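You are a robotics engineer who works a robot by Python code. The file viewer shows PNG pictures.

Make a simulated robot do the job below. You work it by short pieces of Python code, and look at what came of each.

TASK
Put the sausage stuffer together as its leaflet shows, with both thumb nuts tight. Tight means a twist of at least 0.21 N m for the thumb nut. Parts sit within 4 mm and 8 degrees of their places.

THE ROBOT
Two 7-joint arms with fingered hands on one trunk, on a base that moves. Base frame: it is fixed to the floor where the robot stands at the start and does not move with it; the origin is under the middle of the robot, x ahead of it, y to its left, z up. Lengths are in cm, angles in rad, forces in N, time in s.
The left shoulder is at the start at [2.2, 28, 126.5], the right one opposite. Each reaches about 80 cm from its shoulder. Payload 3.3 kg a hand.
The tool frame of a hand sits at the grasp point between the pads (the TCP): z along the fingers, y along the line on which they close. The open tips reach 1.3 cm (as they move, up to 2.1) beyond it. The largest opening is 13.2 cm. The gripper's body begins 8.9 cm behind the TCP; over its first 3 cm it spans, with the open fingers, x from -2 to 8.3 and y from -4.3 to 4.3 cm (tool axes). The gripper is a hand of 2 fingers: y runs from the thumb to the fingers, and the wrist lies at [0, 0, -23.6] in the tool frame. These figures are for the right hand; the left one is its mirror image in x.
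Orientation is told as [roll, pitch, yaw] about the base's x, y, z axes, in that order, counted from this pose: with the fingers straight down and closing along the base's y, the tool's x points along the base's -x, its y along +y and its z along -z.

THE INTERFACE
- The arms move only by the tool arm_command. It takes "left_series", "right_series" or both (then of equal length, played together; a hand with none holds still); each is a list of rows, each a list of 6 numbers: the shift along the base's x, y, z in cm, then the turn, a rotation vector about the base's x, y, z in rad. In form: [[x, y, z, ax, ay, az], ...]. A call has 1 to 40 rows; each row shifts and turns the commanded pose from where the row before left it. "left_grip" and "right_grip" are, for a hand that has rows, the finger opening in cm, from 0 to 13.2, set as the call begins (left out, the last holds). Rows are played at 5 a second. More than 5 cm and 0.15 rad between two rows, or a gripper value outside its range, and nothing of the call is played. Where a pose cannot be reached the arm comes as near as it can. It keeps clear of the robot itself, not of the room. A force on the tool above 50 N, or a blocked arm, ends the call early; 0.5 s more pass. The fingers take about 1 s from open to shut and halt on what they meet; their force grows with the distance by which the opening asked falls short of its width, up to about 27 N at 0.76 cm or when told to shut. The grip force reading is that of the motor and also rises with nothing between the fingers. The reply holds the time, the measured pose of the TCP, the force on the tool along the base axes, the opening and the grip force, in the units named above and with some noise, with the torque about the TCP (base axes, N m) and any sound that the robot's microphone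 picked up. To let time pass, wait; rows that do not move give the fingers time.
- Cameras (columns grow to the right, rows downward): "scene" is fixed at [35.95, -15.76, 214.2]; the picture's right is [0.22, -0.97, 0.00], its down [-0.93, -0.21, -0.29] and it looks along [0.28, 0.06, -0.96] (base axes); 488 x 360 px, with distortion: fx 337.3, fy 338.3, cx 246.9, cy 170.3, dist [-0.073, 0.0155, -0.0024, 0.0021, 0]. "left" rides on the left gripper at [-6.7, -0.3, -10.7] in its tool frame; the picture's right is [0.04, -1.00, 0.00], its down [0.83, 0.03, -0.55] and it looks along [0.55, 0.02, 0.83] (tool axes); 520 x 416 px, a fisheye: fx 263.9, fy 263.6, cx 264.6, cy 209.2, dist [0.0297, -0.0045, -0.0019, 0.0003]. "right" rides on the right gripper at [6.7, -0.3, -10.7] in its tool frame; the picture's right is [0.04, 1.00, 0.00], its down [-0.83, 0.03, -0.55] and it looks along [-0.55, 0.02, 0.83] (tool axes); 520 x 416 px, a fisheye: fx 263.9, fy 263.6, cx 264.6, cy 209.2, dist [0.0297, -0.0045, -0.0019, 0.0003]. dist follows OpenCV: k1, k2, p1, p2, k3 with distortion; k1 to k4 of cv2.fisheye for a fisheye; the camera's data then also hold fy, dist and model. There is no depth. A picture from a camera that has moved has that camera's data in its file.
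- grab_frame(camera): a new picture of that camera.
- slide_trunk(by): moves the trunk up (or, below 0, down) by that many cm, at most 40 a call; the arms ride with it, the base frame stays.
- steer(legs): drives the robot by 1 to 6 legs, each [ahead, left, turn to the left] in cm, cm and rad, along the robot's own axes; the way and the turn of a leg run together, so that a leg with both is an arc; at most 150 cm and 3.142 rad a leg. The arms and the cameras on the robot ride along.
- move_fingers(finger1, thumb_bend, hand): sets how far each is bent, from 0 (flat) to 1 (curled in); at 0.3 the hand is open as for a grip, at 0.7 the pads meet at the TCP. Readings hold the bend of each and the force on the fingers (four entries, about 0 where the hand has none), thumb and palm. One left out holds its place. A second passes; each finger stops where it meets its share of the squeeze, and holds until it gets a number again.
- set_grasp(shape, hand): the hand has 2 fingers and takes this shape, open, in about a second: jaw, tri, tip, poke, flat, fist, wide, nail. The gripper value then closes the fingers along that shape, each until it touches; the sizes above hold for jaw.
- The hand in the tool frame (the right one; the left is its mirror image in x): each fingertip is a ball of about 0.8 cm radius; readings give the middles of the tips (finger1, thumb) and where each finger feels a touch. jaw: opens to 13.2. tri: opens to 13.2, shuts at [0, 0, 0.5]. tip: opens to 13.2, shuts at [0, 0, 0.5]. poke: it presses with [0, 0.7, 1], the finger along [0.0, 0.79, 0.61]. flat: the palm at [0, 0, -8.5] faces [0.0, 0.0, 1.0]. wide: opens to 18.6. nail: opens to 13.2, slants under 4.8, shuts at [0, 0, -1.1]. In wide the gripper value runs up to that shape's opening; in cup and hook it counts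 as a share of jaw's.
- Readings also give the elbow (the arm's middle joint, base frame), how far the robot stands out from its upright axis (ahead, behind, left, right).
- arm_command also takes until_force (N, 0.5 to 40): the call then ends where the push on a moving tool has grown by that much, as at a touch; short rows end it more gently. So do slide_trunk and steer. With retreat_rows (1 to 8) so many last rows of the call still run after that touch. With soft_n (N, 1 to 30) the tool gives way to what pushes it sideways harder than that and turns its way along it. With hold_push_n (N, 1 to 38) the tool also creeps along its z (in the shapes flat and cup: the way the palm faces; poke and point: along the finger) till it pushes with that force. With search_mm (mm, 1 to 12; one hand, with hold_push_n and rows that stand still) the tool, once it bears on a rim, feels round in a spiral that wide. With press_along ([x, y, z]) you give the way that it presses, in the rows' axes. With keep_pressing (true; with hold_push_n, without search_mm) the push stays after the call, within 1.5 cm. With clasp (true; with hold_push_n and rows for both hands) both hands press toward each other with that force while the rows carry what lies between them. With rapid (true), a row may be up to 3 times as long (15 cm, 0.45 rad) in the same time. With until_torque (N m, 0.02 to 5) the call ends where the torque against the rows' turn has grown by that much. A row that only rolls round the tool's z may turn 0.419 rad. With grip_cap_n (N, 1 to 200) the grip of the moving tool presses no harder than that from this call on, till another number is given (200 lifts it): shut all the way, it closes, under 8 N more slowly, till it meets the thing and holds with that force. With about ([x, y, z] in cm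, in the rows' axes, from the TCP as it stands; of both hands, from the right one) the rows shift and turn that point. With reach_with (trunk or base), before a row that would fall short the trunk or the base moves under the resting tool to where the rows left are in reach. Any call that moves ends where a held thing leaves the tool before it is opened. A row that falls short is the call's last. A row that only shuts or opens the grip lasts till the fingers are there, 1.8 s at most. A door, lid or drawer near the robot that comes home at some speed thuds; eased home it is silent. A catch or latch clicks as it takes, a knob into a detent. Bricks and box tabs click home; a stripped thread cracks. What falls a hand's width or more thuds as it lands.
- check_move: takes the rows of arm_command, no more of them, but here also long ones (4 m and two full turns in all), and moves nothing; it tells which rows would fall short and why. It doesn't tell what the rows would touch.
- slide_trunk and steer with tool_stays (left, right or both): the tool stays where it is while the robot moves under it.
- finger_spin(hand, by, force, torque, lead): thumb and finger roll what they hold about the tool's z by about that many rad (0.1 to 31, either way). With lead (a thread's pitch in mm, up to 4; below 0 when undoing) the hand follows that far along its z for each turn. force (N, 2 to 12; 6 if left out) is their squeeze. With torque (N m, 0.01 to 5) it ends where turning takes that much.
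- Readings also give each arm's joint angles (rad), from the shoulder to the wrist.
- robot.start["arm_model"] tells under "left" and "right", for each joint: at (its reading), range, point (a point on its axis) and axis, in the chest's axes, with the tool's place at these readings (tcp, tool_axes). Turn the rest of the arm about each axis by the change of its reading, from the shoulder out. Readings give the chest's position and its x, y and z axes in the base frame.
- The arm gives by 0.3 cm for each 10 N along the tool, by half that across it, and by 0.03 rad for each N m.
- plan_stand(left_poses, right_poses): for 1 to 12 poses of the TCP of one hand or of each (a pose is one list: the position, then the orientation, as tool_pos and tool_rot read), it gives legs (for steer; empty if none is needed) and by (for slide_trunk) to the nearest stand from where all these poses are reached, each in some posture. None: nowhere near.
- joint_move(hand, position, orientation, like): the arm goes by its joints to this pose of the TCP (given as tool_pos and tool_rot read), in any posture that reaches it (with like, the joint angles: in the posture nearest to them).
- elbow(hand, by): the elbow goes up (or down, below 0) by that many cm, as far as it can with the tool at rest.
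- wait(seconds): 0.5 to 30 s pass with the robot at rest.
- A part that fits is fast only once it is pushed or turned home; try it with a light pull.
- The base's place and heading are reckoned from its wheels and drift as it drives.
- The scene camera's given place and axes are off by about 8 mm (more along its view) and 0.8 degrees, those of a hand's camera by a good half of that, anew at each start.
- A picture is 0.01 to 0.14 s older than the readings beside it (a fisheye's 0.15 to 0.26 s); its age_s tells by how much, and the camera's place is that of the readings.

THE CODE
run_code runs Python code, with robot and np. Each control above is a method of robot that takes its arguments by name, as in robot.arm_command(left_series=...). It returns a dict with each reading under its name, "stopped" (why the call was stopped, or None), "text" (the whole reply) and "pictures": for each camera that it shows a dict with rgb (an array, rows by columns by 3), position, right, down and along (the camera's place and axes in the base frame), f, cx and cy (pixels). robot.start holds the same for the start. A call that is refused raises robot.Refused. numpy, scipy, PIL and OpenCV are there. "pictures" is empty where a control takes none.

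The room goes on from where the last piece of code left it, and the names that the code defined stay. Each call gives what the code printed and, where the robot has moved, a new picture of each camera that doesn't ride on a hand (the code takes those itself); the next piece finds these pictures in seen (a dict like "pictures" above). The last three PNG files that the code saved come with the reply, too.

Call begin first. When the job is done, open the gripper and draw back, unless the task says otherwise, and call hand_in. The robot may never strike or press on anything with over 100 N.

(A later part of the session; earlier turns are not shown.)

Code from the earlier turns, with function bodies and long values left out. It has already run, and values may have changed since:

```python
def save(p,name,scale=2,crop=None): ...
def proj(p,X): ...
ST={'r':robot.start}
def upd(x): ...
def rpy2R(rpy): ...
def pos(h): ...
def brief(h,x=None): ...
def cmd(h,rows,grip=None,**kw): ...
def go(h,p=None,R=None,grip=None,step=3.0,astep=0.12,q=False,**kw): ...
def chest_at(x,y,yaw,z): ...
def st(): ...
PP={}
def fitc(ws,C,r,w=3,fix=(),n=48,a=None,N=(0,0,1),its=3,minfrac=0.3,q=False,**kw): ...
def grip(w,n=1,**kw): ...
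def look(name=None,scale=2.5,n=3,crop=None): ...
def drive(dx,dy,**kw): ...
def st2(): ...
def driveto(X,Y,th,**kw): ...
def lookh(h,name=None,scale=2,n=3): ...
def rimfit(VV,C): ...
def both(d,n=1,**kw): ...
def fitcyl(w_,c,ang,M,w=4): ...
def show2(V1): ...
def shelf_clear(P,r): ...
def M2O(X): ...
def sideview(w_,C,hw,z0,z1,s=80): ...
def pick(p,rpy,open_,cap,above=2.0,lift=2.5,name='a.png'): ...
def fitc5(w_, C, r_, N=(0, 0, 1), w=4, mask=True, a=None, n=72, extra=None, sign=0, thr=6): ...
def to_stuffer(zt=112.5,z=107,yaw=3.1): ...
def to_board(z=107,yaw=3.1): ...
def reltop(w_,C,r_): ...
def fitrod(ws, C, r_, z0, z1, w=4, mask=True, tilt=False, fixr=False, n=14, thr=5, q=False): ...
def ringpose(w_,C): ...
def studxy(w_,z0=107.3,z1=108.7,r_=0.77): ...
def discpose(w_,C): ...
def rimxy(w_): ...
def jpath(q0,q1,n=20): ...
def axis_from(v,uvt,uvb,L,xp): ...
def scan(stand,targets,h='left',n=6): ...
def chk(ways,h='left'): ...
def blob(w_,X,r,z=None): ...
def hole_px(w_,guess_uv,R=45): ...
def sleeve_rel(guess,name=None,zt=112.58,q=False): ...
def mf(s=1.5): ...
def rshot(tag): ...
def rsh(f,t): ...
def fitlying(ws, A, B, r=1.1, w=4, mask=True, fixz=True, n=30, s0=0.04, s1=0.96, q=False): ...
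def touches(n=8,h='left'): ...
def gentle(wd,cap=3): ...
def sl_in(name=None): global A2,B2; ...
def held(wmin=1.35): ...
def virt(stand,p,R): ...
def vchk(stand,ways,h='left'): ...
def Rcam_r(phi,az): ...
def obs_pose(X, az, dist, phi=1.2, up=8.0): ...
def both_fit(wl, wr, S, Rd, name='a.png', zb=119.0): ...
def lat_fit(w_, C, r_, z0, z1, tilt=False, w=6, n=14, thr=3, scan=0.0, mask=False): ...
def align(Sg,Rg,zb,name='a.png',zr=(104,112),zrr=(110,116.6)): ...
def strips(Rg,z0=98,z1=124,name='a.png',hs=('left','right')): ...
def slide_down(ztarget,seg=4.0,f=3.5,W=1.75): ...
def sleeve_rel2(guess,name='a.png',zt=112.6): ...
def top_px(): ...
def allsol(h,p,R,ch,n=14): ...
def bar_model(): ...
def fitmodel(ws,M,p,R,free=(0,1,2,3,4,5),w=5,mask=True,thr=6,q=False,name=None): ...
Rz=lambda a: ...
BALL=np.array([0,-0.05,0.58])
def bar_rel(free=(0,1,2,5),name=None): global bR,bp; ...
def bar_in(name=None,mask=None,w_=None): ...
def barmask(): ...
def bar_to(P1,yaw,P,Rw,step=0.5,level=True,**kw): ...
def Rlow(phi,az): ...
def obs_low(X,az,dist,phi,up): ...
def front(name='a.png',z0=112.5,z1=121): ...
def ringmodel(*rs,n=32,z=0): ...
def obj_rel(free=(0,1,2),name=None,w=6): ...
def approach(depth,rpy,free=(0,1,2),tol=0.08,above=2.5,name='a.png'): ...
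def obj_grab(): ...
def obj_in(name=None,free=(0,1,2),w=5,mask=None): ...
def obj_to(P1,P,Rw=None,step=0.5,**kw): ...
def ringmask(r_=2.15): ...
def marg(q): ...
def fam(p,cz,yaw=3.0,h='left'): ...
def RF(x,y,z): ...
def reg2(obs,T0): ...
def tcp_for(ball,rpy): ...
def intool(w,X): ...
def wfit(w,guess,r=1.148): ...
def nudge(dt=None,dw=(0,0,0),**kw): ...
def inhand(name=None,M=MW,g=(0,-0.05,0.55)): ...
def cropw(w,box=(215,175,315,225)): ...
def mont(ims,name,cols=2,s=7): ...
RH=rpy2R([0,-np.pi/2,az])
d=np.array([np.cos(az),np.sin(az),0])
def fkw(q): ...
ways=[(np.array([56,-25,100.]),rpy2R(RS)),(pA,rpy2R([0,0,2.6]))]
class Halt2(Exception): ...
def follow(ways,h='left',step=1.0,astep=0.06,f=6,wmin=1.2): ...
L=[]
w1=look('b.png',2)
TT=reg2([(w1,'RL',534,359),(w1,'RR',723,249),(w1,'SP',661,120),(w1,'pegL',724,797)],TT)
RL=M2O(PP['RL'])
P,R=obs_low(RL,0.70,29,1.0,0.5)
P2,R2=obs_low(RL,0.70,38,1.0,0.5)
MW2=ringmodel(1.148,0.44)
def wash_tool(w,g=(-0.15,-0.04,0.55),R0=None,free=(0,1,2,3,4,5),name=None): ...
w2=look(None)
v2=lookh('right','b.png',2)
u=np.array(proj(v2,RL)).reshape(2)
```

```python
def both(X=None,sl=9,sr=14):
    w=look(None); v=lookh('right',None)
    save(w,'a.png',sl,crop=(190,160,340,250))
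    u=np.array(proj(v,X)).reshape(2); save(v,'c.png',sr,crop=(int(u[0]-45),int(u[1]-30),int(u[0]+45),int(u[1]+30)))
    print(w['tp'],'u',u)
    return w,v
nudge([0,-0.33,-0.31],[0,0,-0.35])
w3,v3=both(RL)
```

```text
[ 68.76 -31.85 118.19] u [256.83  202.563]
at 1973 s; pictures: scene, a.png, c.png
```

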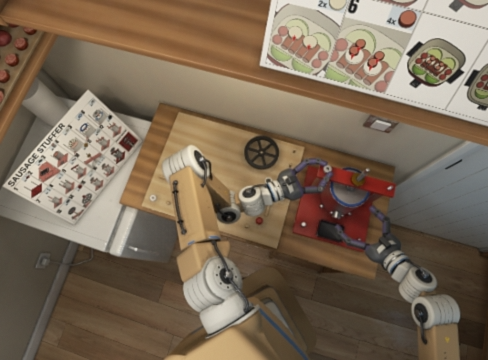

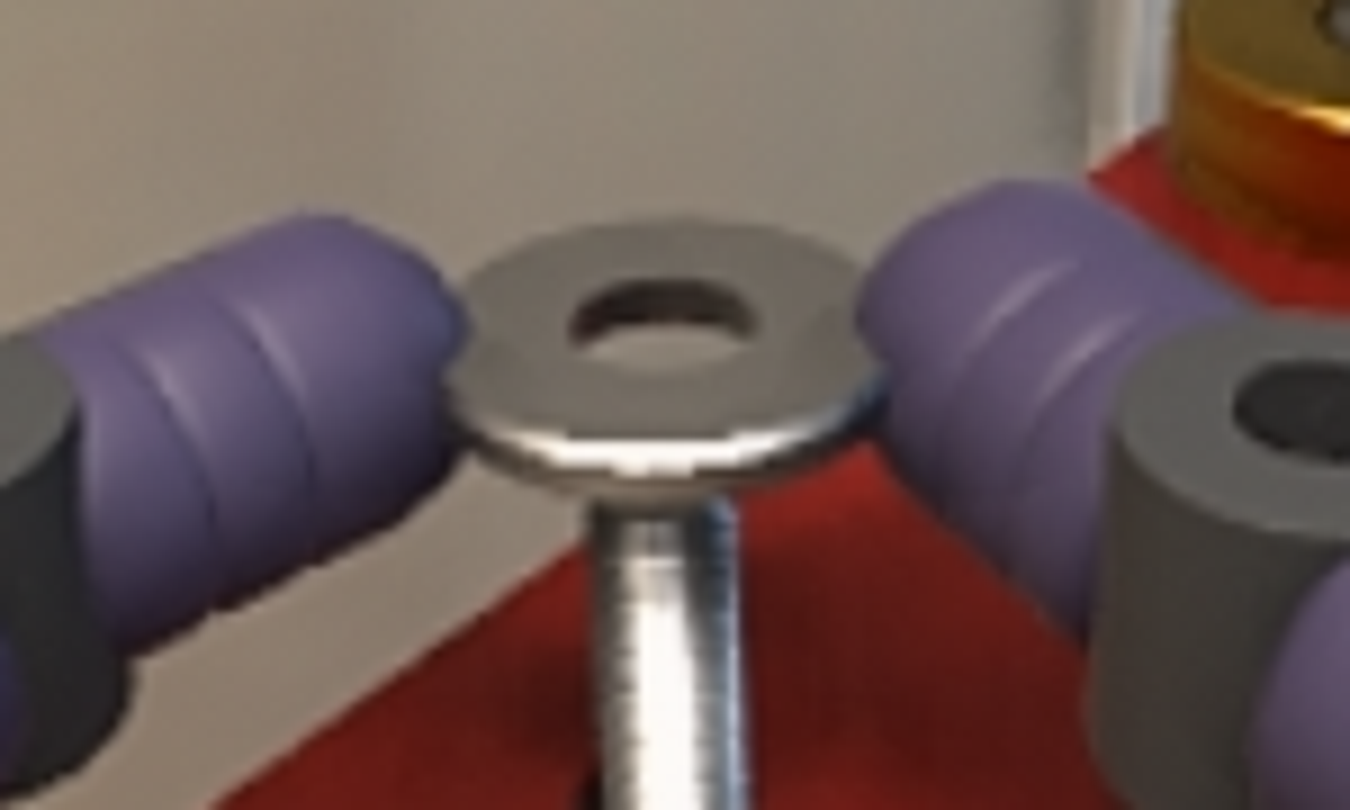

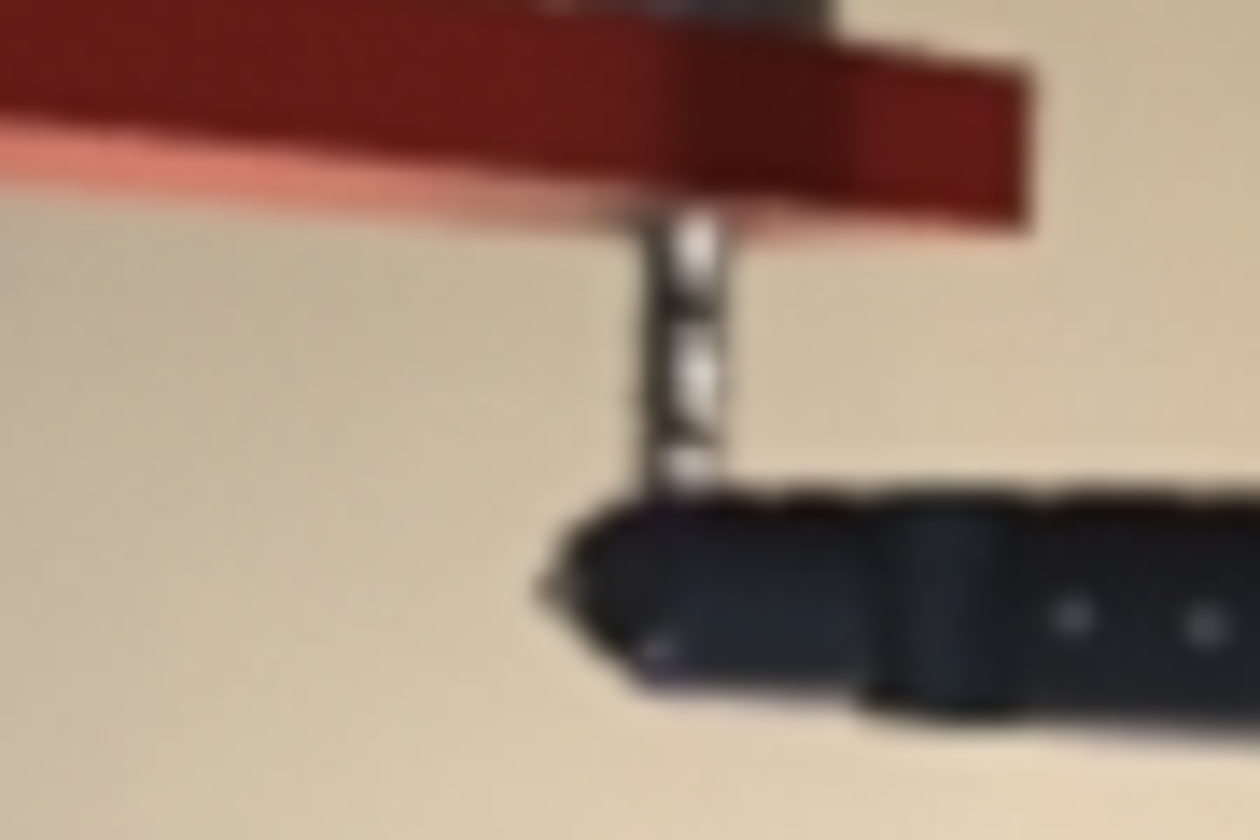

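```python
r=cmd('left',[[0,0,-0.1,0,0,0]]*9,until_force=1.8); brief('left')
w4,v4=both(RL)
```

```text
left t 1975.1 pos [68.74, -31.91, 117.29] rot [3.084, -1.571, 2.25] F [0.6, 0.1, 0.6] M [-0.01, 0.03, 0.01] w 1.69 gf 6.0 stop: None
[ 68.73 -31.91 117.27] u [256.82  202.562]
at 1976 s; pictures: scene, a.png, c.png
```

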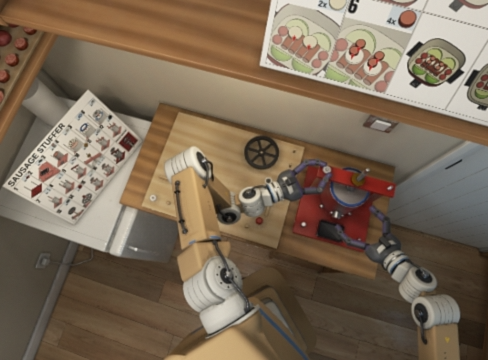

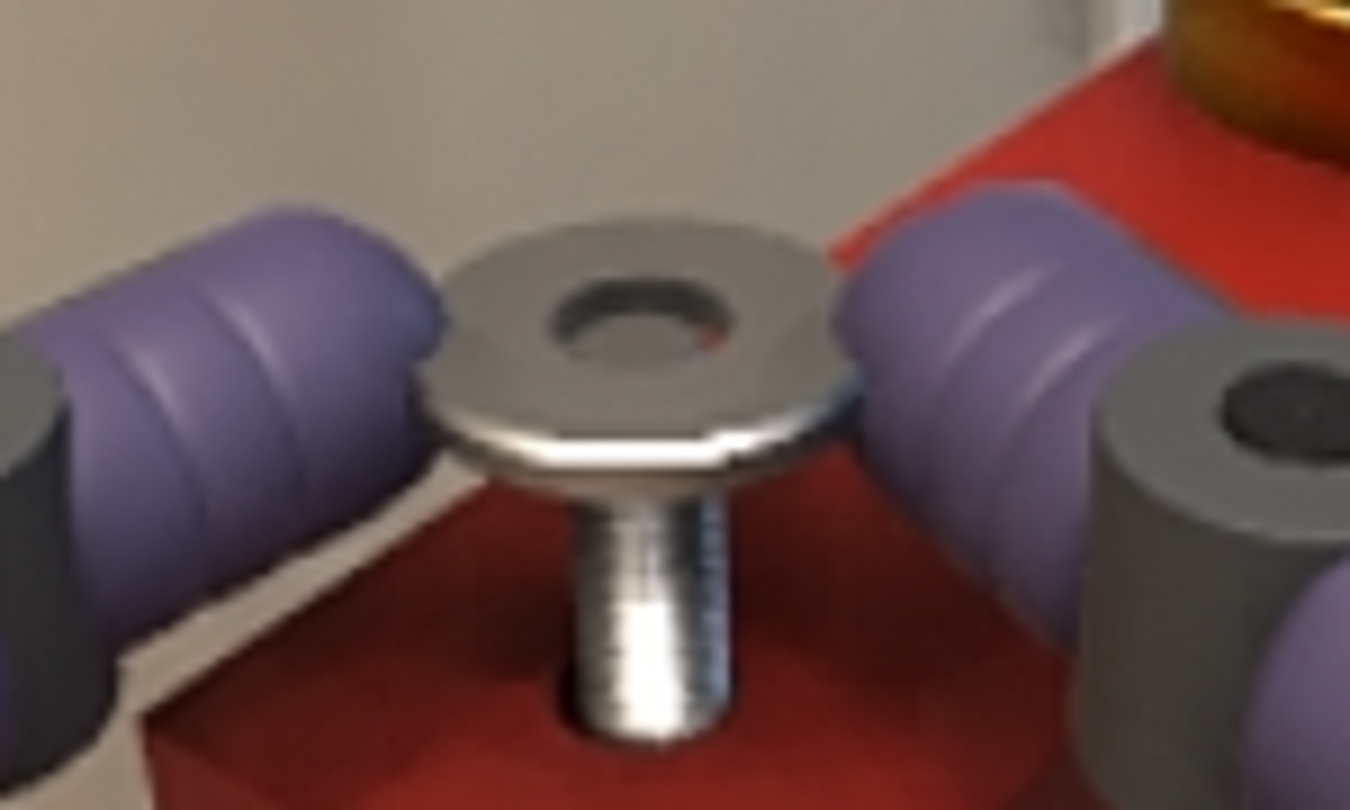

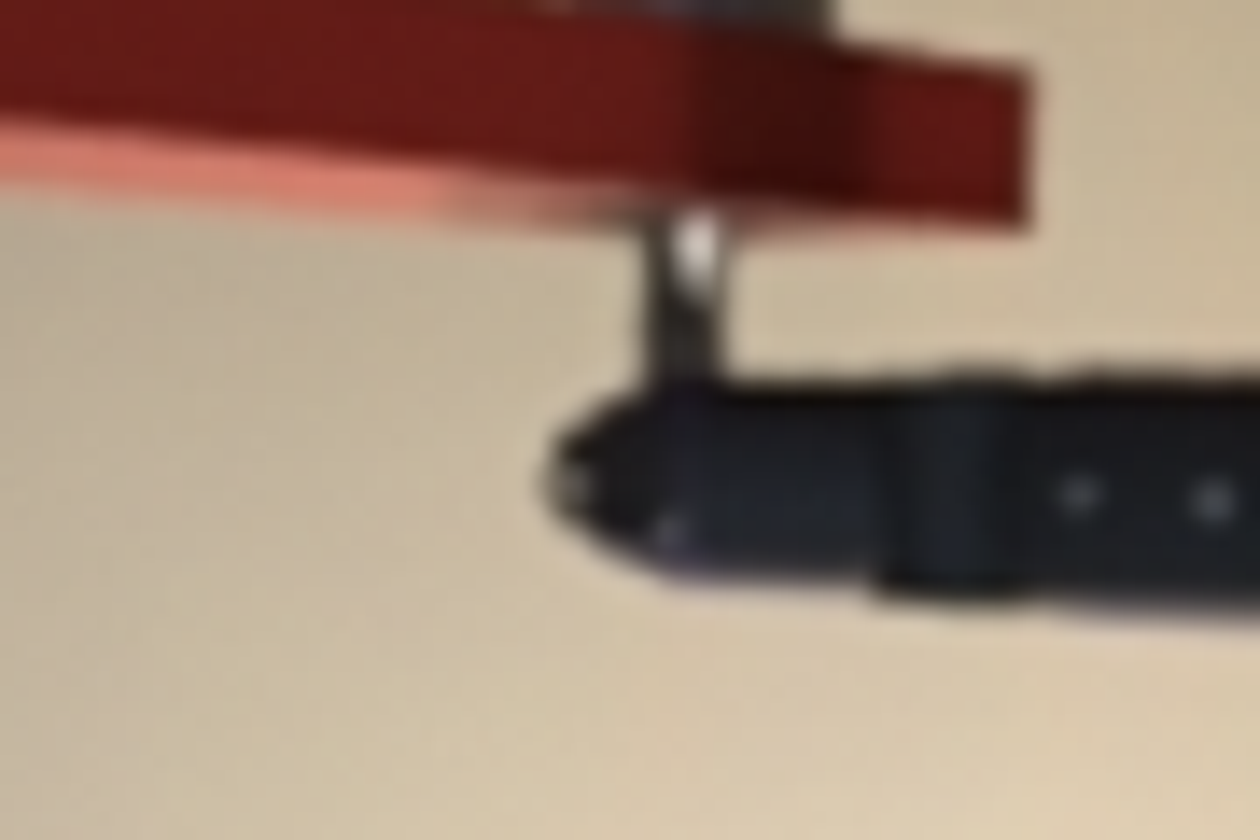

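```python
nudge([0,0.08,0])
r=cmd('left',[[0,0,-0.1,0,0,0]]*10,until_force=2.5); brief('left')
w4,v4=both(RL)
```

```text
left t 1979.1 pos [68.79, -32.0, 116.27] rot [-3.122, -1.57, 2.172] F [0.3, -0.1, 0.0] M [0.01, -0.01, -0.01] w 1.74 gf 4.7 stop: None
[ 68.79 -31.99 116.27] u [256.887 202.564]
at 1980 s; pictures: scene, a.png, c.png
```

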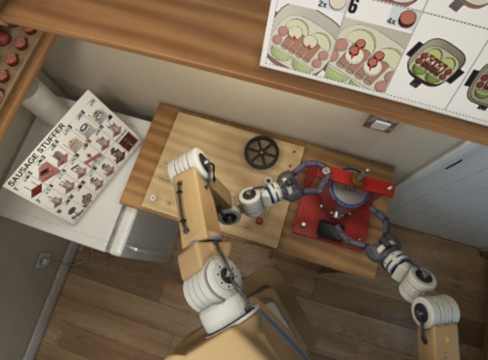

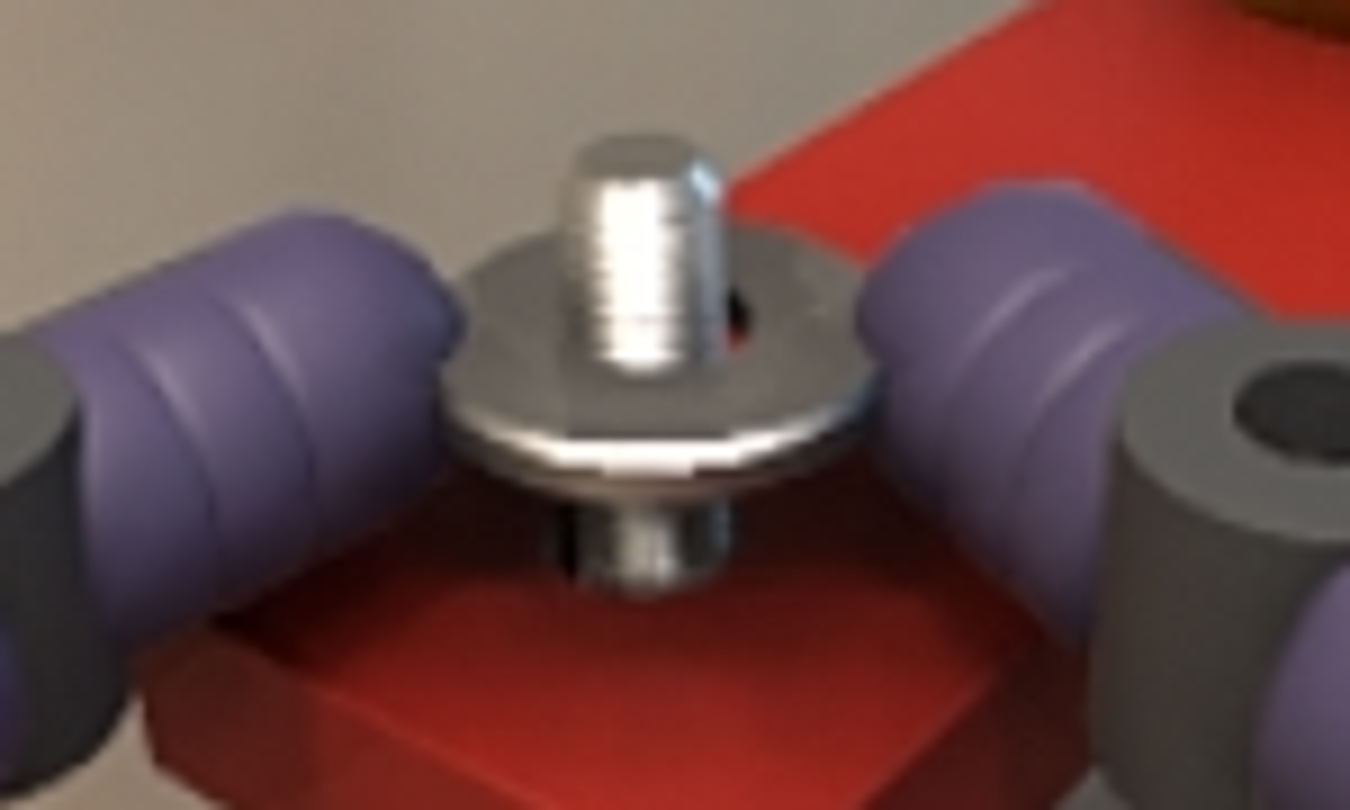

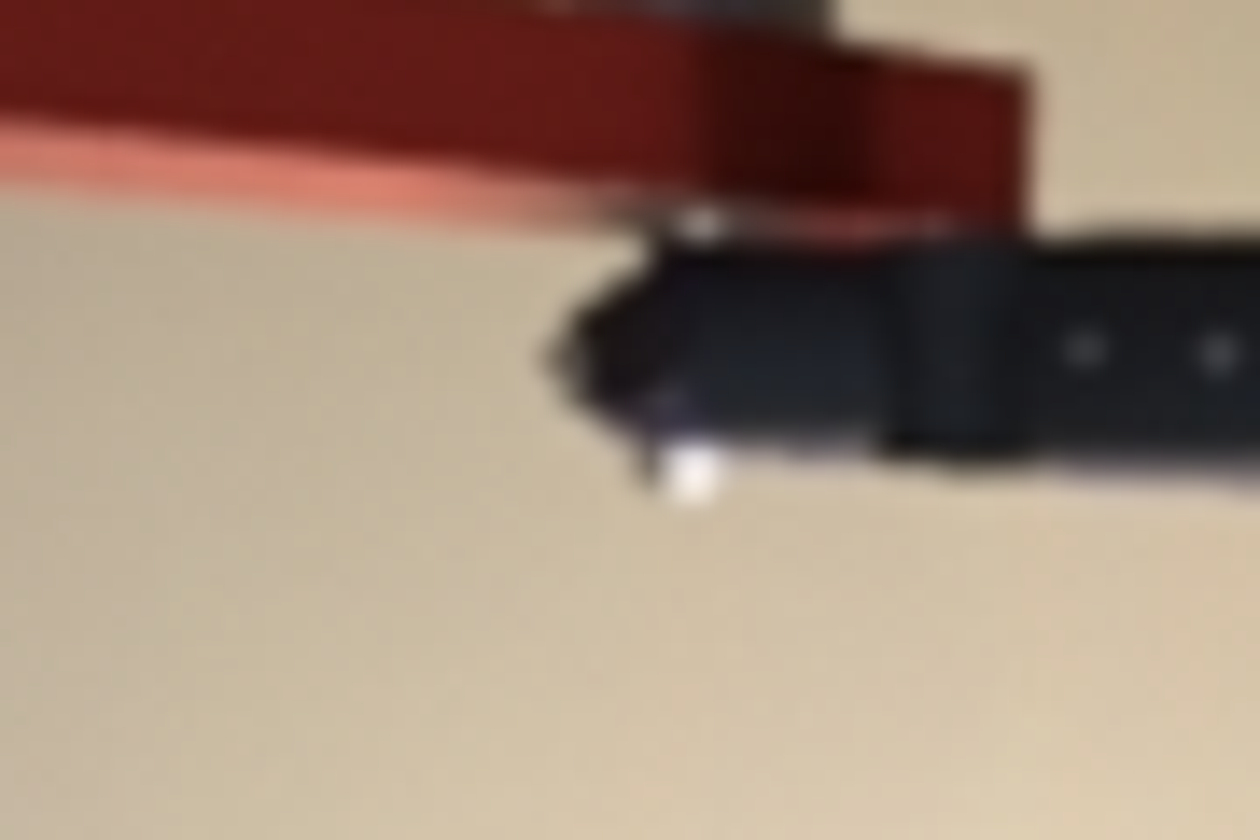

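```python
nudge([0,0.05,0],[0,0,-0.12],until_force=2.5)
grip(2.6,3); grip(3.6,2)
cmd('left',[[0,0,0.5,0,0,0]]*6,until_force=4)
follow([(pos('left')-3*d,RH)],wmin=None)
w5=look('b.png',2); v5=lookh('right',None)
u=np.array(proj(w5,RL)).reshape(2); save(w5,'a.png',10,crop=(int(u[0]-60),int(u[1]-20),int(u[0]+60),int(u[1]+60)))
u=np.array(proj(v5,RL)).reshape(2); save(v5,'c.png',14,crop=(int(u[0]-45),int(u[1]-30),int(u[0]+45),int(u[1]+30)))
```

```text
at 1987 s; pictures: scene, b.png, a.png, c.png
```

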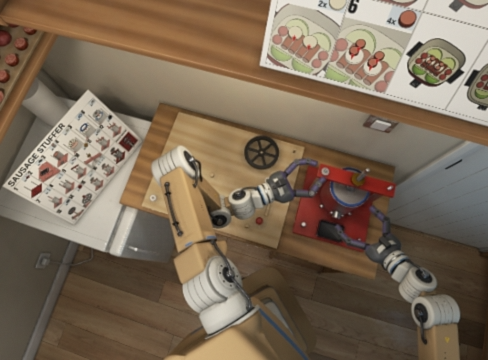

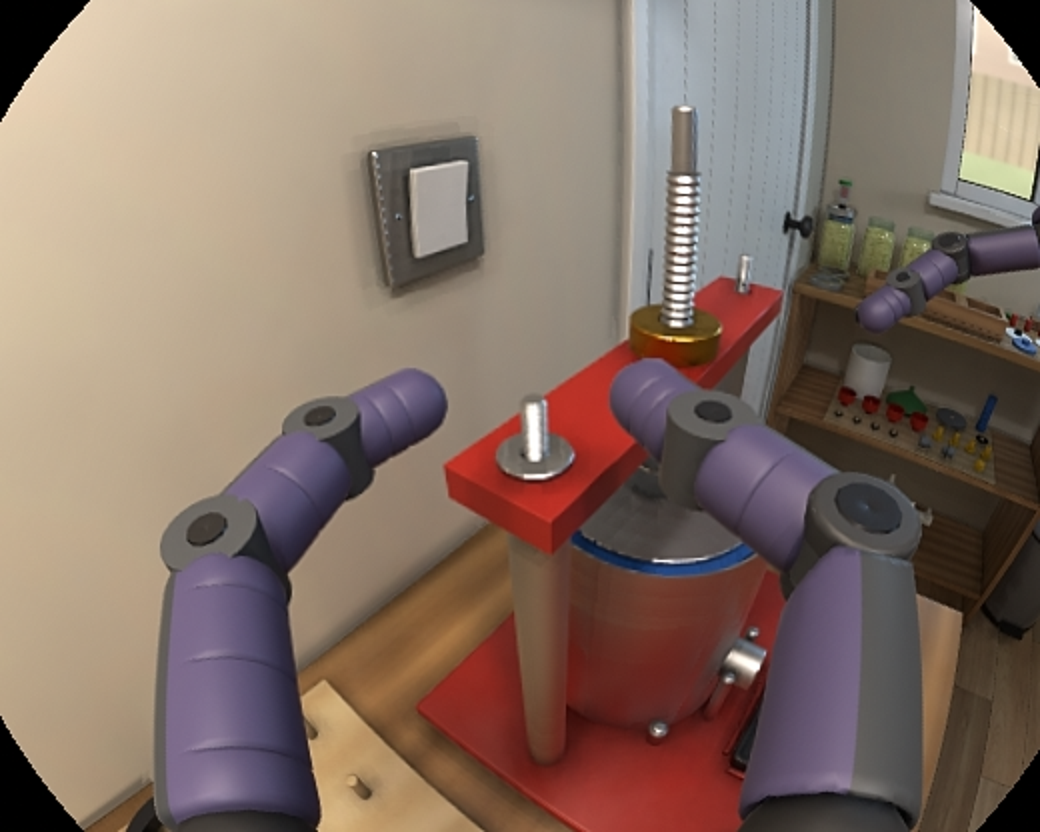

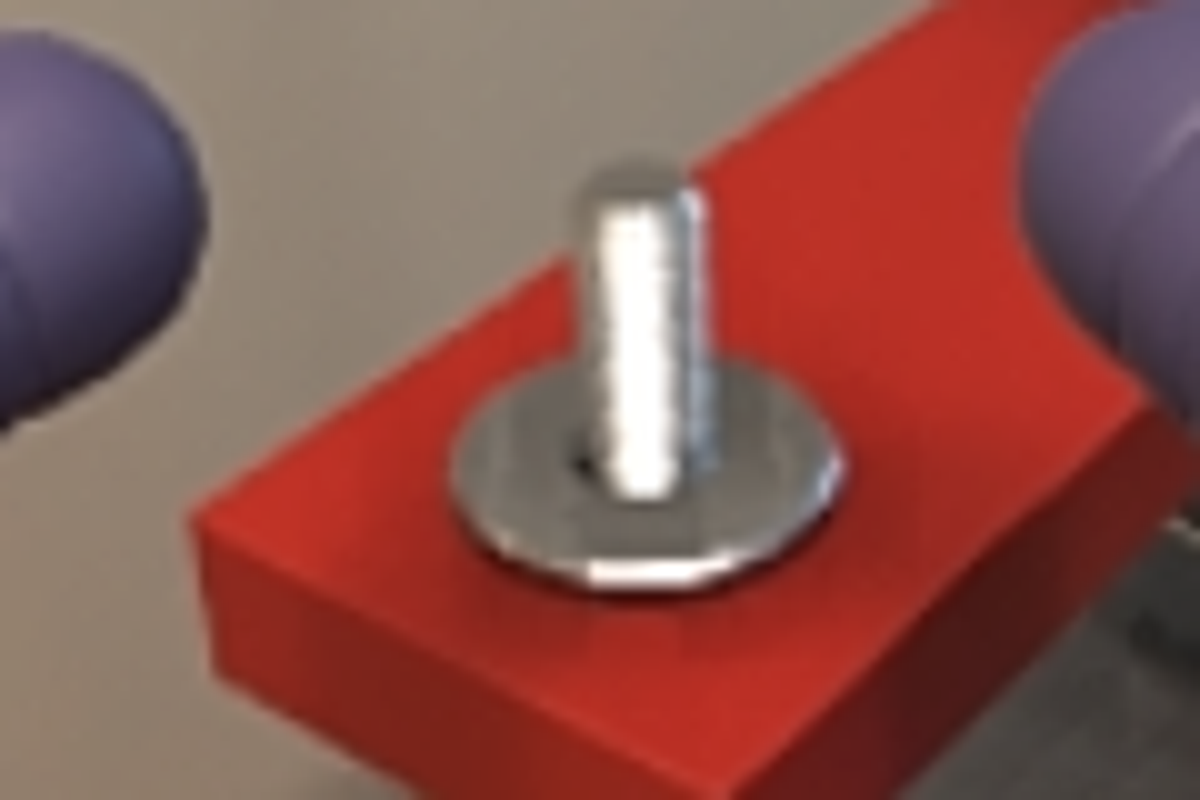

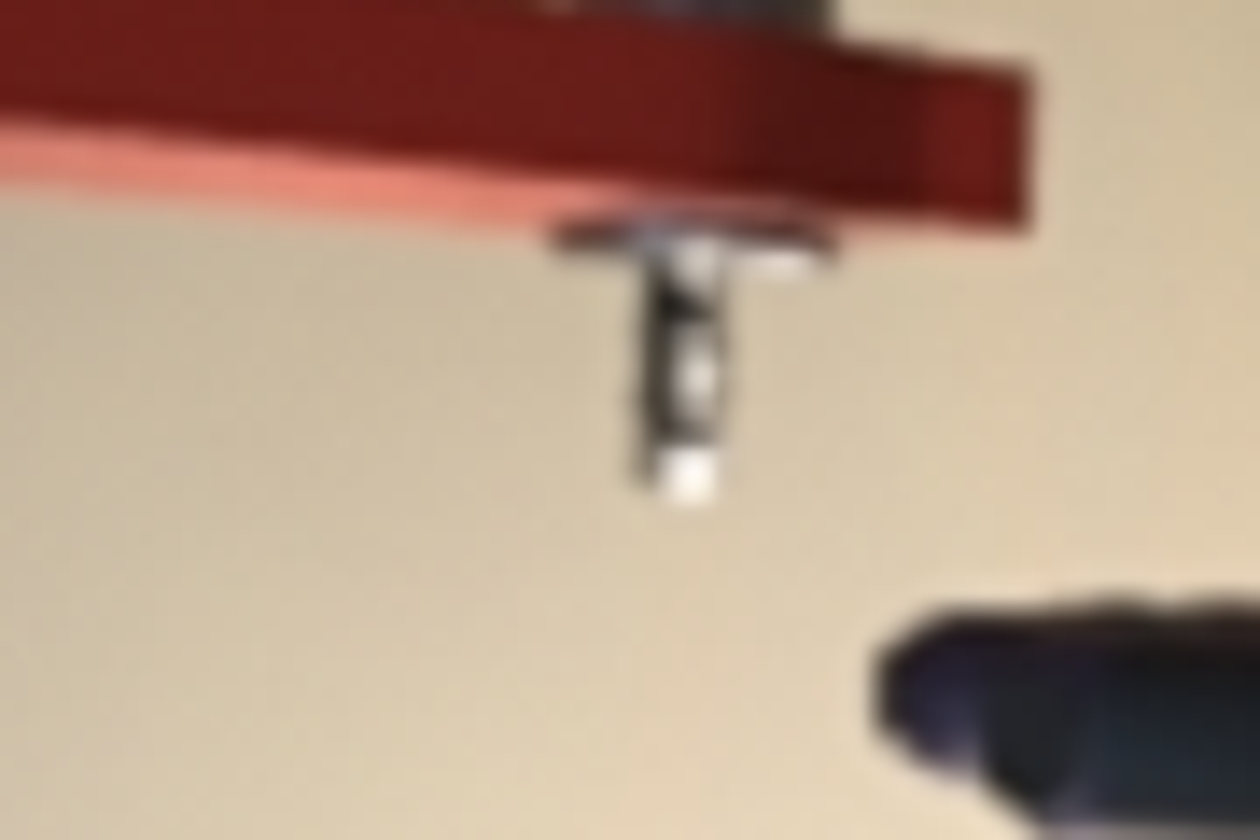

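```python
go('right',P2,R2); go('right',RF(45,-18,114),rpy2R([0,-0.9,0.0]))
follow([(np.array([61,-25,120.]),RH)],wmin=None,step=2)
st2()
W1=M2O(PP['w1']); W1[2]=91.55; RRo=M2O(PP['RR']); print(W1,RRo)
for stand in ((0,-8,-0.2,132),(0,-14,-0.2,132),(-3,-10,0,132),(3,-16,0,132),(3,-16,0,126)):
    for az in (0.2,0.5):
        print(stand,az,allsol('left',W1,rpy2R([0,-1.25,az]),chest_at(*stand),n=8)[:2])
for stand in ((8,-62,-0.3,138),(6,-68,-0.1,138),(8,-72,0,138)):
    for az in (-0.3,0):
        print(stand,az,allsol('left',RRo,rpy2R([0,-1.25,az]),chest_at(*stand),n=8)[:2])
```

```text
right t 1988.5 pos [49.69, -48.38, 117.53] rot [0.001, -1.004, 0.698] F [-0.4, 0.7, 0.0] M [-0.04, 0.03, -0.01] w 10.03 gf 0.0 stop: None
right t 1992.0 pos [26.43, -71.88, 114.0] rot [0.0, -0.897, 0.001] F [-0.6, -0.2, -0.6] M [-0.02, -0.02, 0.01] w 10.03 gf 0.0 stop: None
left t 1995.7 pos [60.97, -24.87, 120.06] rot [-0.264, -1.567, -0.692] F [-0.4, -0.1, -0.2] M [0.01, 0.06, 0.01] w 3.43 gf 0.1 stop: None
left q [0.22, 1.433, -1.766, 2.309, 1.477, 0.045, 2.267] elbow [52.77, 9.34, 135.01] chest [9.63, -27.04, 141.85]
right t 1995.7 pos [26.44, -71.89, 114.0] rot [0.0, -0.897, 0.001] F [0.3, 0.1, -0.7] M [-0.01, 0.0, 0.03] w 10.03 gf 0.0 stop: None
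right q [1.079, 1.061, -1.325, 2.079, -0.576, -0.3, -0.147] elbow [-17.57, -74.36, 134.93] chest [9.63, -27.04, 141.85]
[54.493 24.116 91.55 ] [ 68.075 -51.862 117.093]
(0, -8, -0.2, 132) 0.2 [(0.73, [-0.2, 0.3, -0.3, 1.7, 0.6, -0.4, 1.9], [8.0, 28.0, 104.0]), (0.72, [-0.1, 0.4, -0.5, 1.7, 0.7, -0.4, 2.0], [10.0, 30.0, 105.0])]
(0, -8, -0.2, 132) 0.5 [(0.37, [1.1, 0.6, -2.1, 1.6, -0.5, -1.6, -1.8], [32.0, 30.0, 119.0]), (0.33, [0.1, 0.2, -0.5, 1.5, 1.1, -0.5, 1.8], [13.0, 23.0, 104.0])]
(0, -14, -0.2, 132) 0.2 [(0.79, [-0.2, 0.6, -0.4, 1.6, 0.7, -0.4, 2.2], [10.0, 29.0, 108.0]), (0.45, [0.2, 0.9, -1.2, 1.6, 1.0, -0.6, 2.6], [17.0, 33.0, 113.0])]
(0, -14, -0.2, 132) 0.5 [(0.39, [0.0, 0.4, -0.6, 1.5, 1.1, -0.6, 2.0], [13.0, 23.0, 105.0]), (0.24, [1.2, 0.7, -2.3, 1.6, -0.5, -1.5, -1.6], [33.0, 25.0, 122.0])]
(-3, -10, 0, 132) 0.2 [(0.38, [0.6, 0.6, -1.4, 1.3, 0.8, -0.7, 2.6], [14.0, 32.0, 111.0]), (0.15, [1.1, 0.5, -2.4, 1.3, 0.7, -1.0, -2.8], [22.0, 32.0, 120.0])]
(-3, -10, 0, 132) 0.5 [(0.46, [0.5, 0.3, -1.1, 1.1, 1.0, -0.7, 2.3], [14.0, 24.0, 107.0]), (0.38, [1.1, 0.4, -2.1, 1.2, 0.3, -1.3, -2.6], [23.0, 28.0, 118.0])]
(3, -16, 0, 132) 0.2 [(0.71, [-0.1, 0.3, -0.1, 1.6, 0.2, -0.3, 1.9], [6.0, 21.0, 104.0]), (0.47, [0.3, 0.8, -1.2, 1.5, 0.8, -0.6, 2.5], [14.0, 31.0, 112.0])]
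(3, -16, 0, 132) 0.5 [(0.62, [0.1, 0.2, -0.4, 1.5, 0.8, -0.4, 1.8], [10.0, 17.0, 104.0]), (0.44, [0.2, 0.4, -0.9, 1.4, 1.0, -0.6, 2.1], [13.0, 23.0, 106.0])]
(3, -16, 0, 126) 0.2 [(0.53, [0.4, 0.9, -1.2, 1.8, 0.8, -0.7, 2.5], [14.0, 34.0, 108.0]), (0.08, [1.2, 0.9, -2.4, 1.7, 1.1, -1.0, 2.9], [23.0, 33.0, 116.0])]
(3, -16, 0, 126) 0.5 [(0.32, [0.3, 0.5, -0.9, 1.7, 1.1, -0.8, 1.9], [14.0, 25.0, 101.0]), (0.13, [1.4, 0.7, -2.4, 1.8, -0.1, -1.5, -2.2], [29.0, 28.0, 121.0])]
(8, -62, -0.3, 138) -0.3 [(0.4, [0.8, 0.9, -1.3, 2.1, 0.5, -1.1, 2.5], [39.0, -20.0, 125.0]), (0.4, [0.6, 0.8, -1.0, 2.1, 0.4, -1.1, 2.4], [37.0, -21.0, 121.0])]
(8, -62, -0.3, 138) 0 [(0.41, [1.1, 0.7, -1.4, 2.0, -0.6, -1.6, -2.5], [45.0, -26.0, 129.0]), (0.41, [1.1, 0.7, -1.4, 2.0, -0.7, -1.6, -2.5], [45.0, -26.0, 129.0])]
(6, -68, -0.1, 138) -0.3 [(0.64, [0.5, 0.5, -0.5, 1.9, -0.2, -0.8, 2.4], [27.0, -29.0, 116.0]), (0.44, [0.3, 0.0, -0.0, 1.8, -0.4, -0.9, 1.8], [24.0, -40.0, 112.0])]
(6, -68, -0.1, 138) 0 [(0.71, [0.7, 0.5, -1.1, 1.8, 0.8, -1.1, 2.1], [32.0, -31.0, 119.0]), (0.69, [0.7, 0.5, -1.1, 1.8, 0.8, -1.1, 2.0], [31.0, -32.0, 118.0])]
(8, -72, 0, 138) -0.3 [(0.37, [0.7, 0.7, -0.8, 1.8, -0.2, -0.7, 2.6], [27.0, -27.0, 121.0]), (0.34, [0.7, 0.7, -0.9, 1.8, -0.2, -0.7, 2.7], [27.0, -27.0, 122.0])]
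(8, -72, 0, 138) 0 [(0.22, [1.8, 0.4, -2.3, 1.8, -0.4, -1.1, -2.0], [38.0, -35.0, 144.0]), (0.16, [0.3, -0.2, -0.2, 1.8, 0.4, -0.9, 1.1], [22.0, -51.0, 112.0])]
at 1996 s; pictures: scene
```

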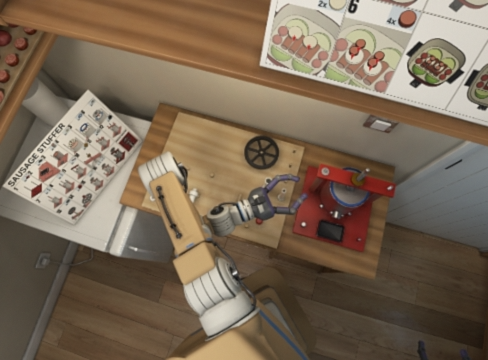

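```python
drive(-6,0)
upd(robot.slide_trunk(by=-8))
driveto(2,-15,-0.15)
st2()
RP=rpy2R([0,-1.25,0.25]); dP=RP[:,2]
W1=M2O(PP['w1']); W1[2]=91.55
chk([(W1-8*dP+[0,0,8],RP),(W1-4*dP+[0,0,3],RP),(W1,RP)])
w=look('a.png',2)
```

```text
drive None [2.95, -26.59, -0.825]
drive None [2.28, -15.28, -0.174]
left t 2002.1 pos [42.28, 17.36, 112.15] rot [0.31, -1.568, -0.609] F [0.6, -0.1, 0.5] M [-0.03, 0.03, 0.01] w 3.43 gf 0.1 stop: None
left q [-0.204, 1.428, -1.285, 2.316, 1.393, 0.047, 2.258] elbow [13.38, 40.0, 127.08] chest [2.76, -15.66, 133.89]
right t 2002.1 pos [43.57, -41.07, 105.88] rot [0.005, -0.899, 0.653] F [0.1, -1.0, 0.0] M [-0.01, -0.03, -0.01] w 10.03 gf 0.0 stop: None
right q [0.806, 1.002, -0.939, 2.066, -0.761, -0.323, -0.208] elbow [9.29, -68.53, 122.92] chest [2.76, -15.66, 133.89]
every row is in reach
at 2003 s; pictures: scene, a.png
```

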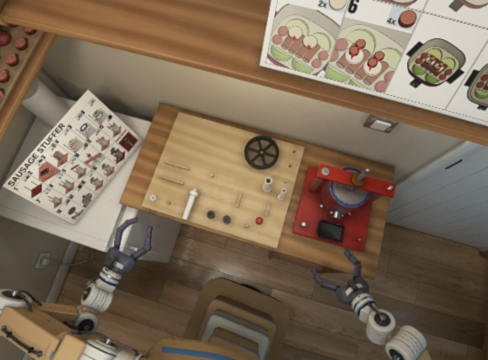

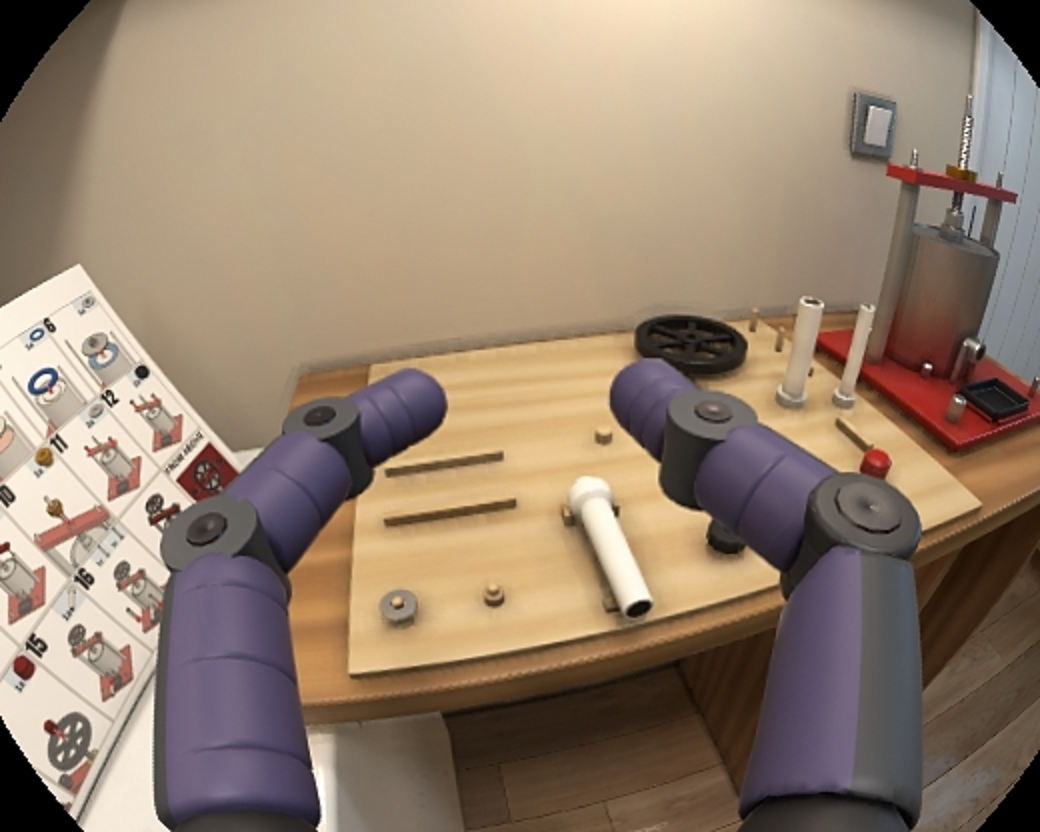

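```python
TT=reg2([(w,'w1',399,606),(w,'thick',812,302),(w,'thin',866,307),(w,'pegL',958,399),(w,'RL',915,151),(w,'SP',969,97)],TT)
W1=M2O(PP['w1']); print(W1); W1[2]=91.7
RP=rpy2R([0,-1.15,0.15]); dP=RP[:,2]
follow([(W1-8*dP+[0,0,6],RP)],wmin=None,step=2.5,astep=0.12)
wa=look(None)
grip(3.2,1)
follow([(W1-RP@np.array(BALL)+[0,0,2.5],RP)],wmin=None,step=1.5,f=4)
wb=look('a.png',2)
c=fitc([wa,wb],W1,1.148); c=fitc([wb],c[:3],1.148,fix=(3,)); st()
```

```text
T [-1.134 -1.84  -0.027 -0.155] res [ 0.3  0.2 -2.  -0.2 -1.2 -0.5  0.9 -0.   0.1  0.1  1.3  0.3]
[54.546 23.054 91.598]
[54.43  23.166 91.977  1.145] views 2 pts 96 mad 0.27
[54.489 23.175 91.862  1.148] views 1 pts 48 mad 0.31
left t 2014.7 pos [54.04, 23.1, 94.53] rot [-0.002, -1.149, 0.153] F [0.2, 0.2, -0.1] M [0.02, -0.02, -0.01] w 3.17 gf 0.0 stop: None
left q [0.098, 1.021, -1.03, 1.782, 0.824, -0.677, 2.553] elbow [16.26, 34.45, 117.03] chest [2.75, -15.45, 134.13]
shelf 55.7
at 2015 s; pictures: scene, a.png
```

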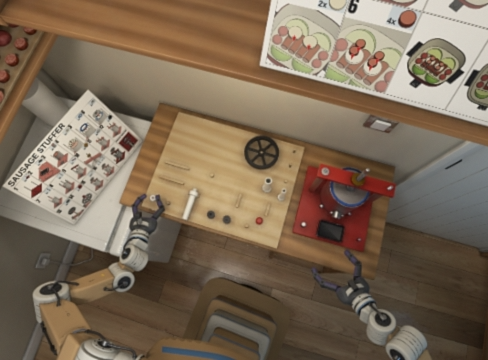

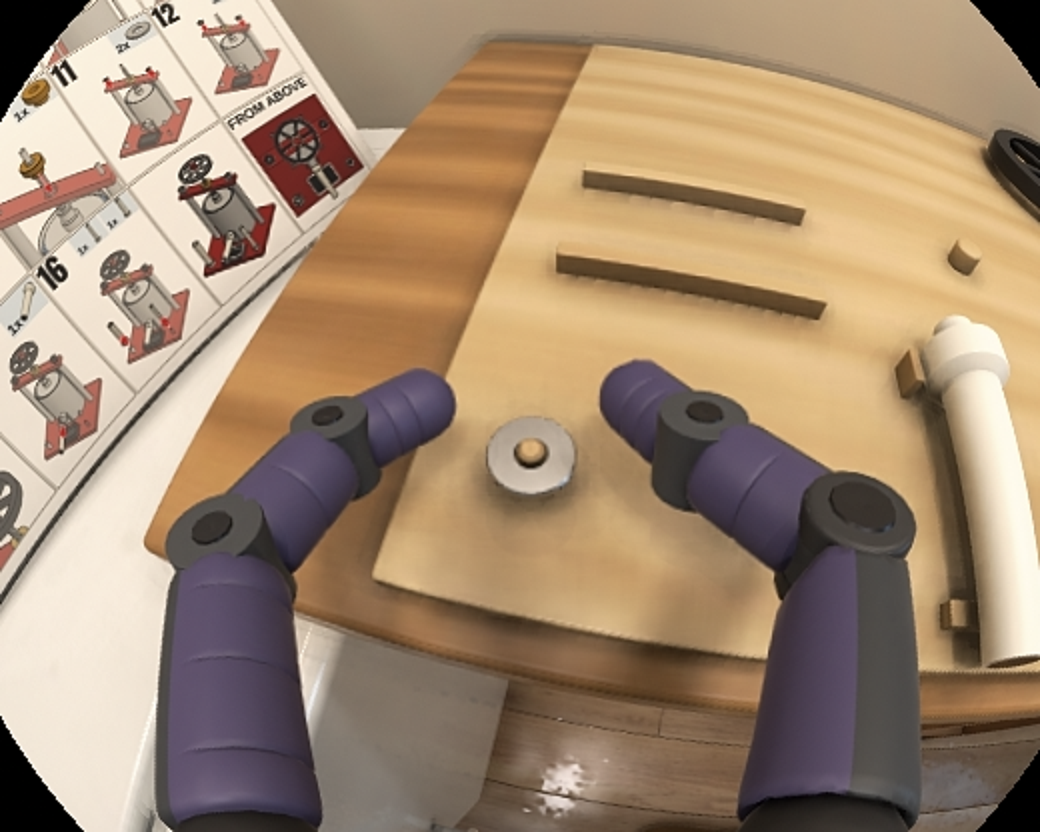

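```python
W1=np.array([54.47,23.17,91.9])
follow([(W1-RP@np.array(BALL)+[0,0,0.5],RP)],wmin=None,step=0.6,f=3)
wc=look(None); c=fitc([wc],W1,1.148,fix=(3,)); print('rel ball',c[:3]-(wc['tp']+wc['tR']@np.array(BALL)))
r=cmd('left',[[0,0,-0.12,0,0,0]]*10,until_force=2); brief('left')
wd=look('a.png',2); c=fitc([wd],W1,1.148,fix=(3,)); print('rel ball',c[:3]-(wd['tp']+wd['tR']@np.array(BALL)))
save(wd,'b.png',9,crop=(190,160,340,250)); touches(2)
```

```text
[54.539 23.176 91.872  1.148] views 1 pts 48 mad 0.26
rel ball [ 0.119  0.07  -0.551]
left t 2018.9 pos [53.83, 23.04, 91.79] rot [-0.004, -1.152, 0.146] F [-0.3, 0.6, 1.6] M [0.0, -0.02, 0.03] w 3.21 gf 0.0 stop: stopped in row 9 (left hand): the force on the tool changed by as much as was asked; the commanded pose now lies on the row's line, as far along as the tool got
[54.516 23.133 91.823  1.148] views 1 pts 48 mad 0.21
rel ball [0.184 0.068 0.259]
touch [None, [0.51, -2.63, 1.42]]
touch [None, [0.5, -2.73, 1.4]]
at 2020 s; pictures: scene, a.png, b.png
```

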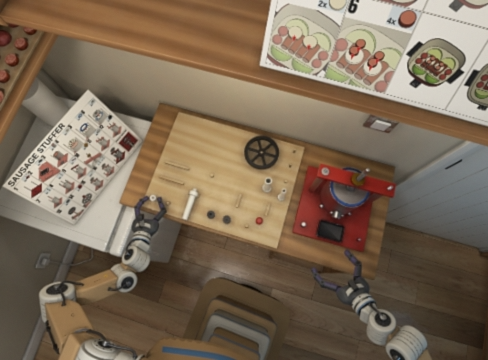

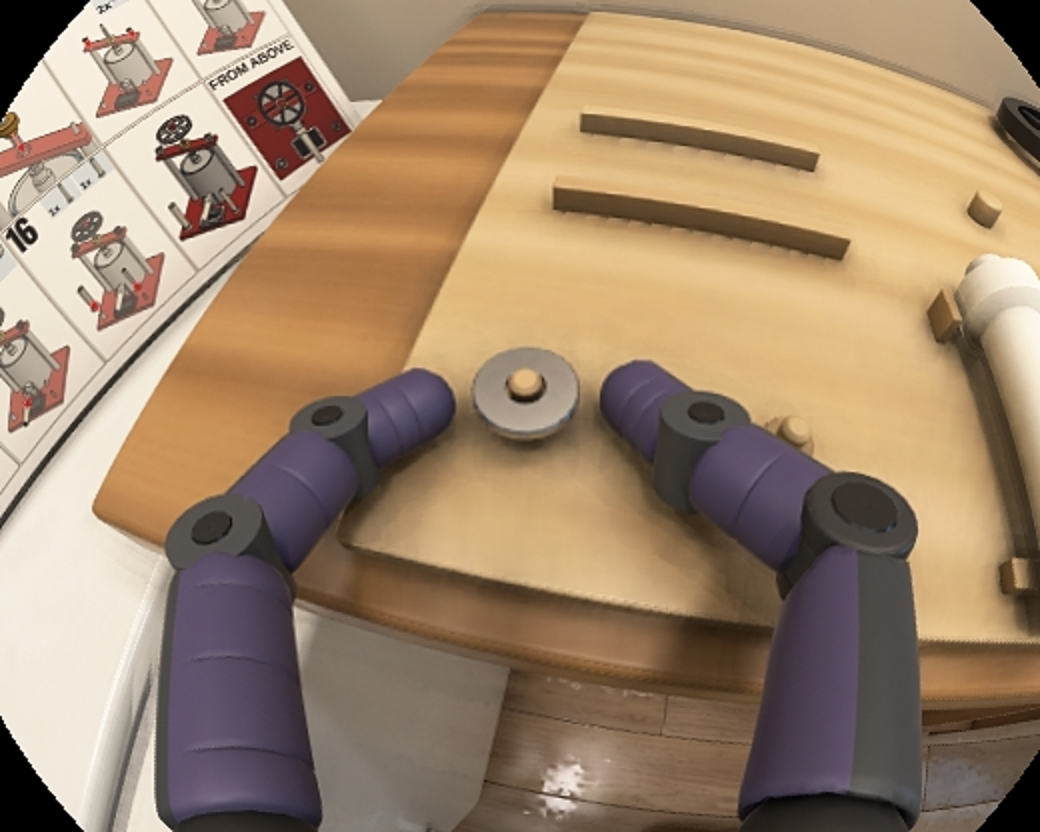

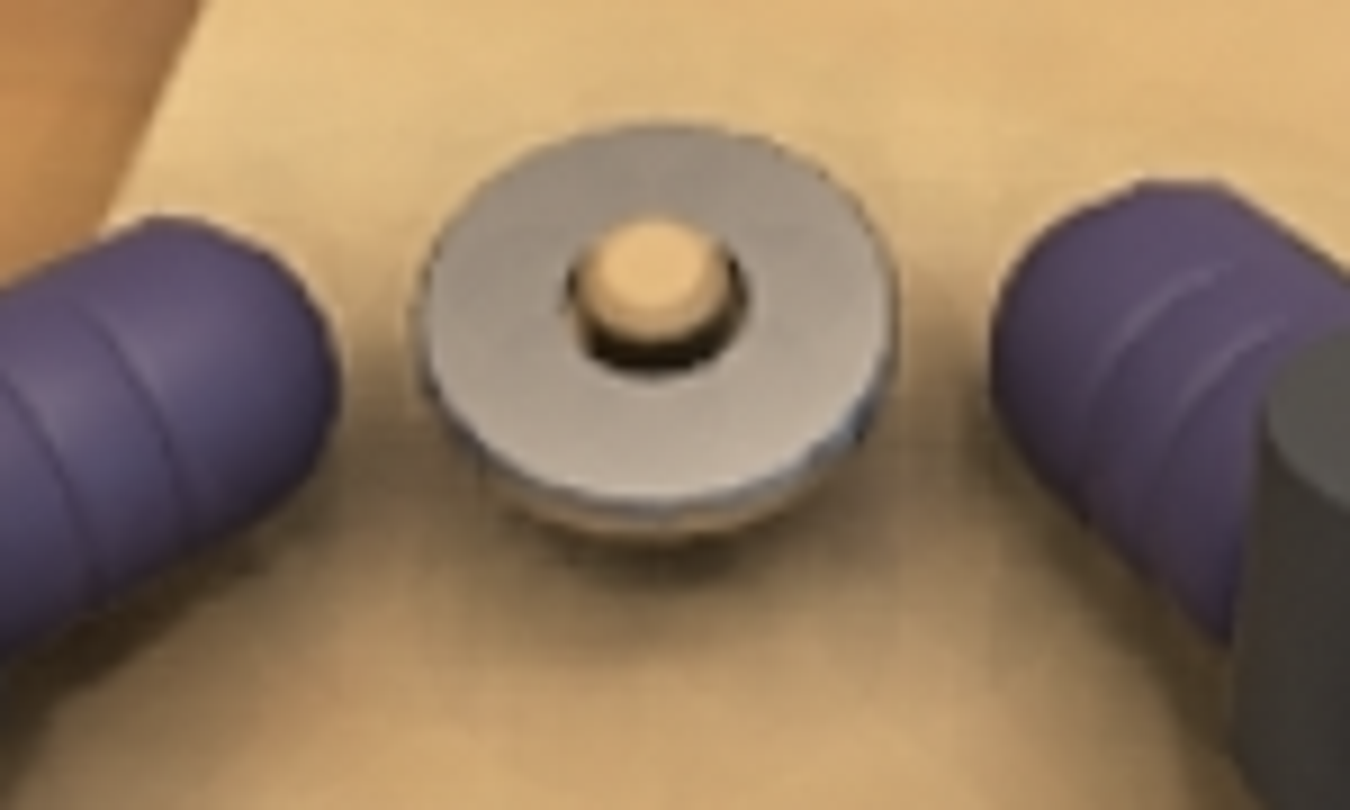

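```python
nudge(None,[0.17,0.065,0.11])
wd=look(None); c=fitc([wd],W1,1.148,fix=(3,)); rel=c[:3]-(wd['tp']+wd['tR']@np.array(BALL))-[0,0,0.15]; print('mid rel ball',rel)
if np.abs(rel).max()>0.06:
    nudge(None,rel)
    wd=look(None); c=fitc([wd],W1,1.148,fix=(3,)); rel=c[:3]-(wd['tp']+wd['tR']@np.array(BALL))-[0,0,0.15]; print('mid rel ball',rel)
save(wd,'a.png',9,crop=(190,160,340,250))
```

```text
[54.428 23.138 91.817  1.148] views 1 pts 48 mad 0.21
mid rel ball [ 0.047 -0.029 -0.016]
at 2022 s; pictures: scene, a.png
```

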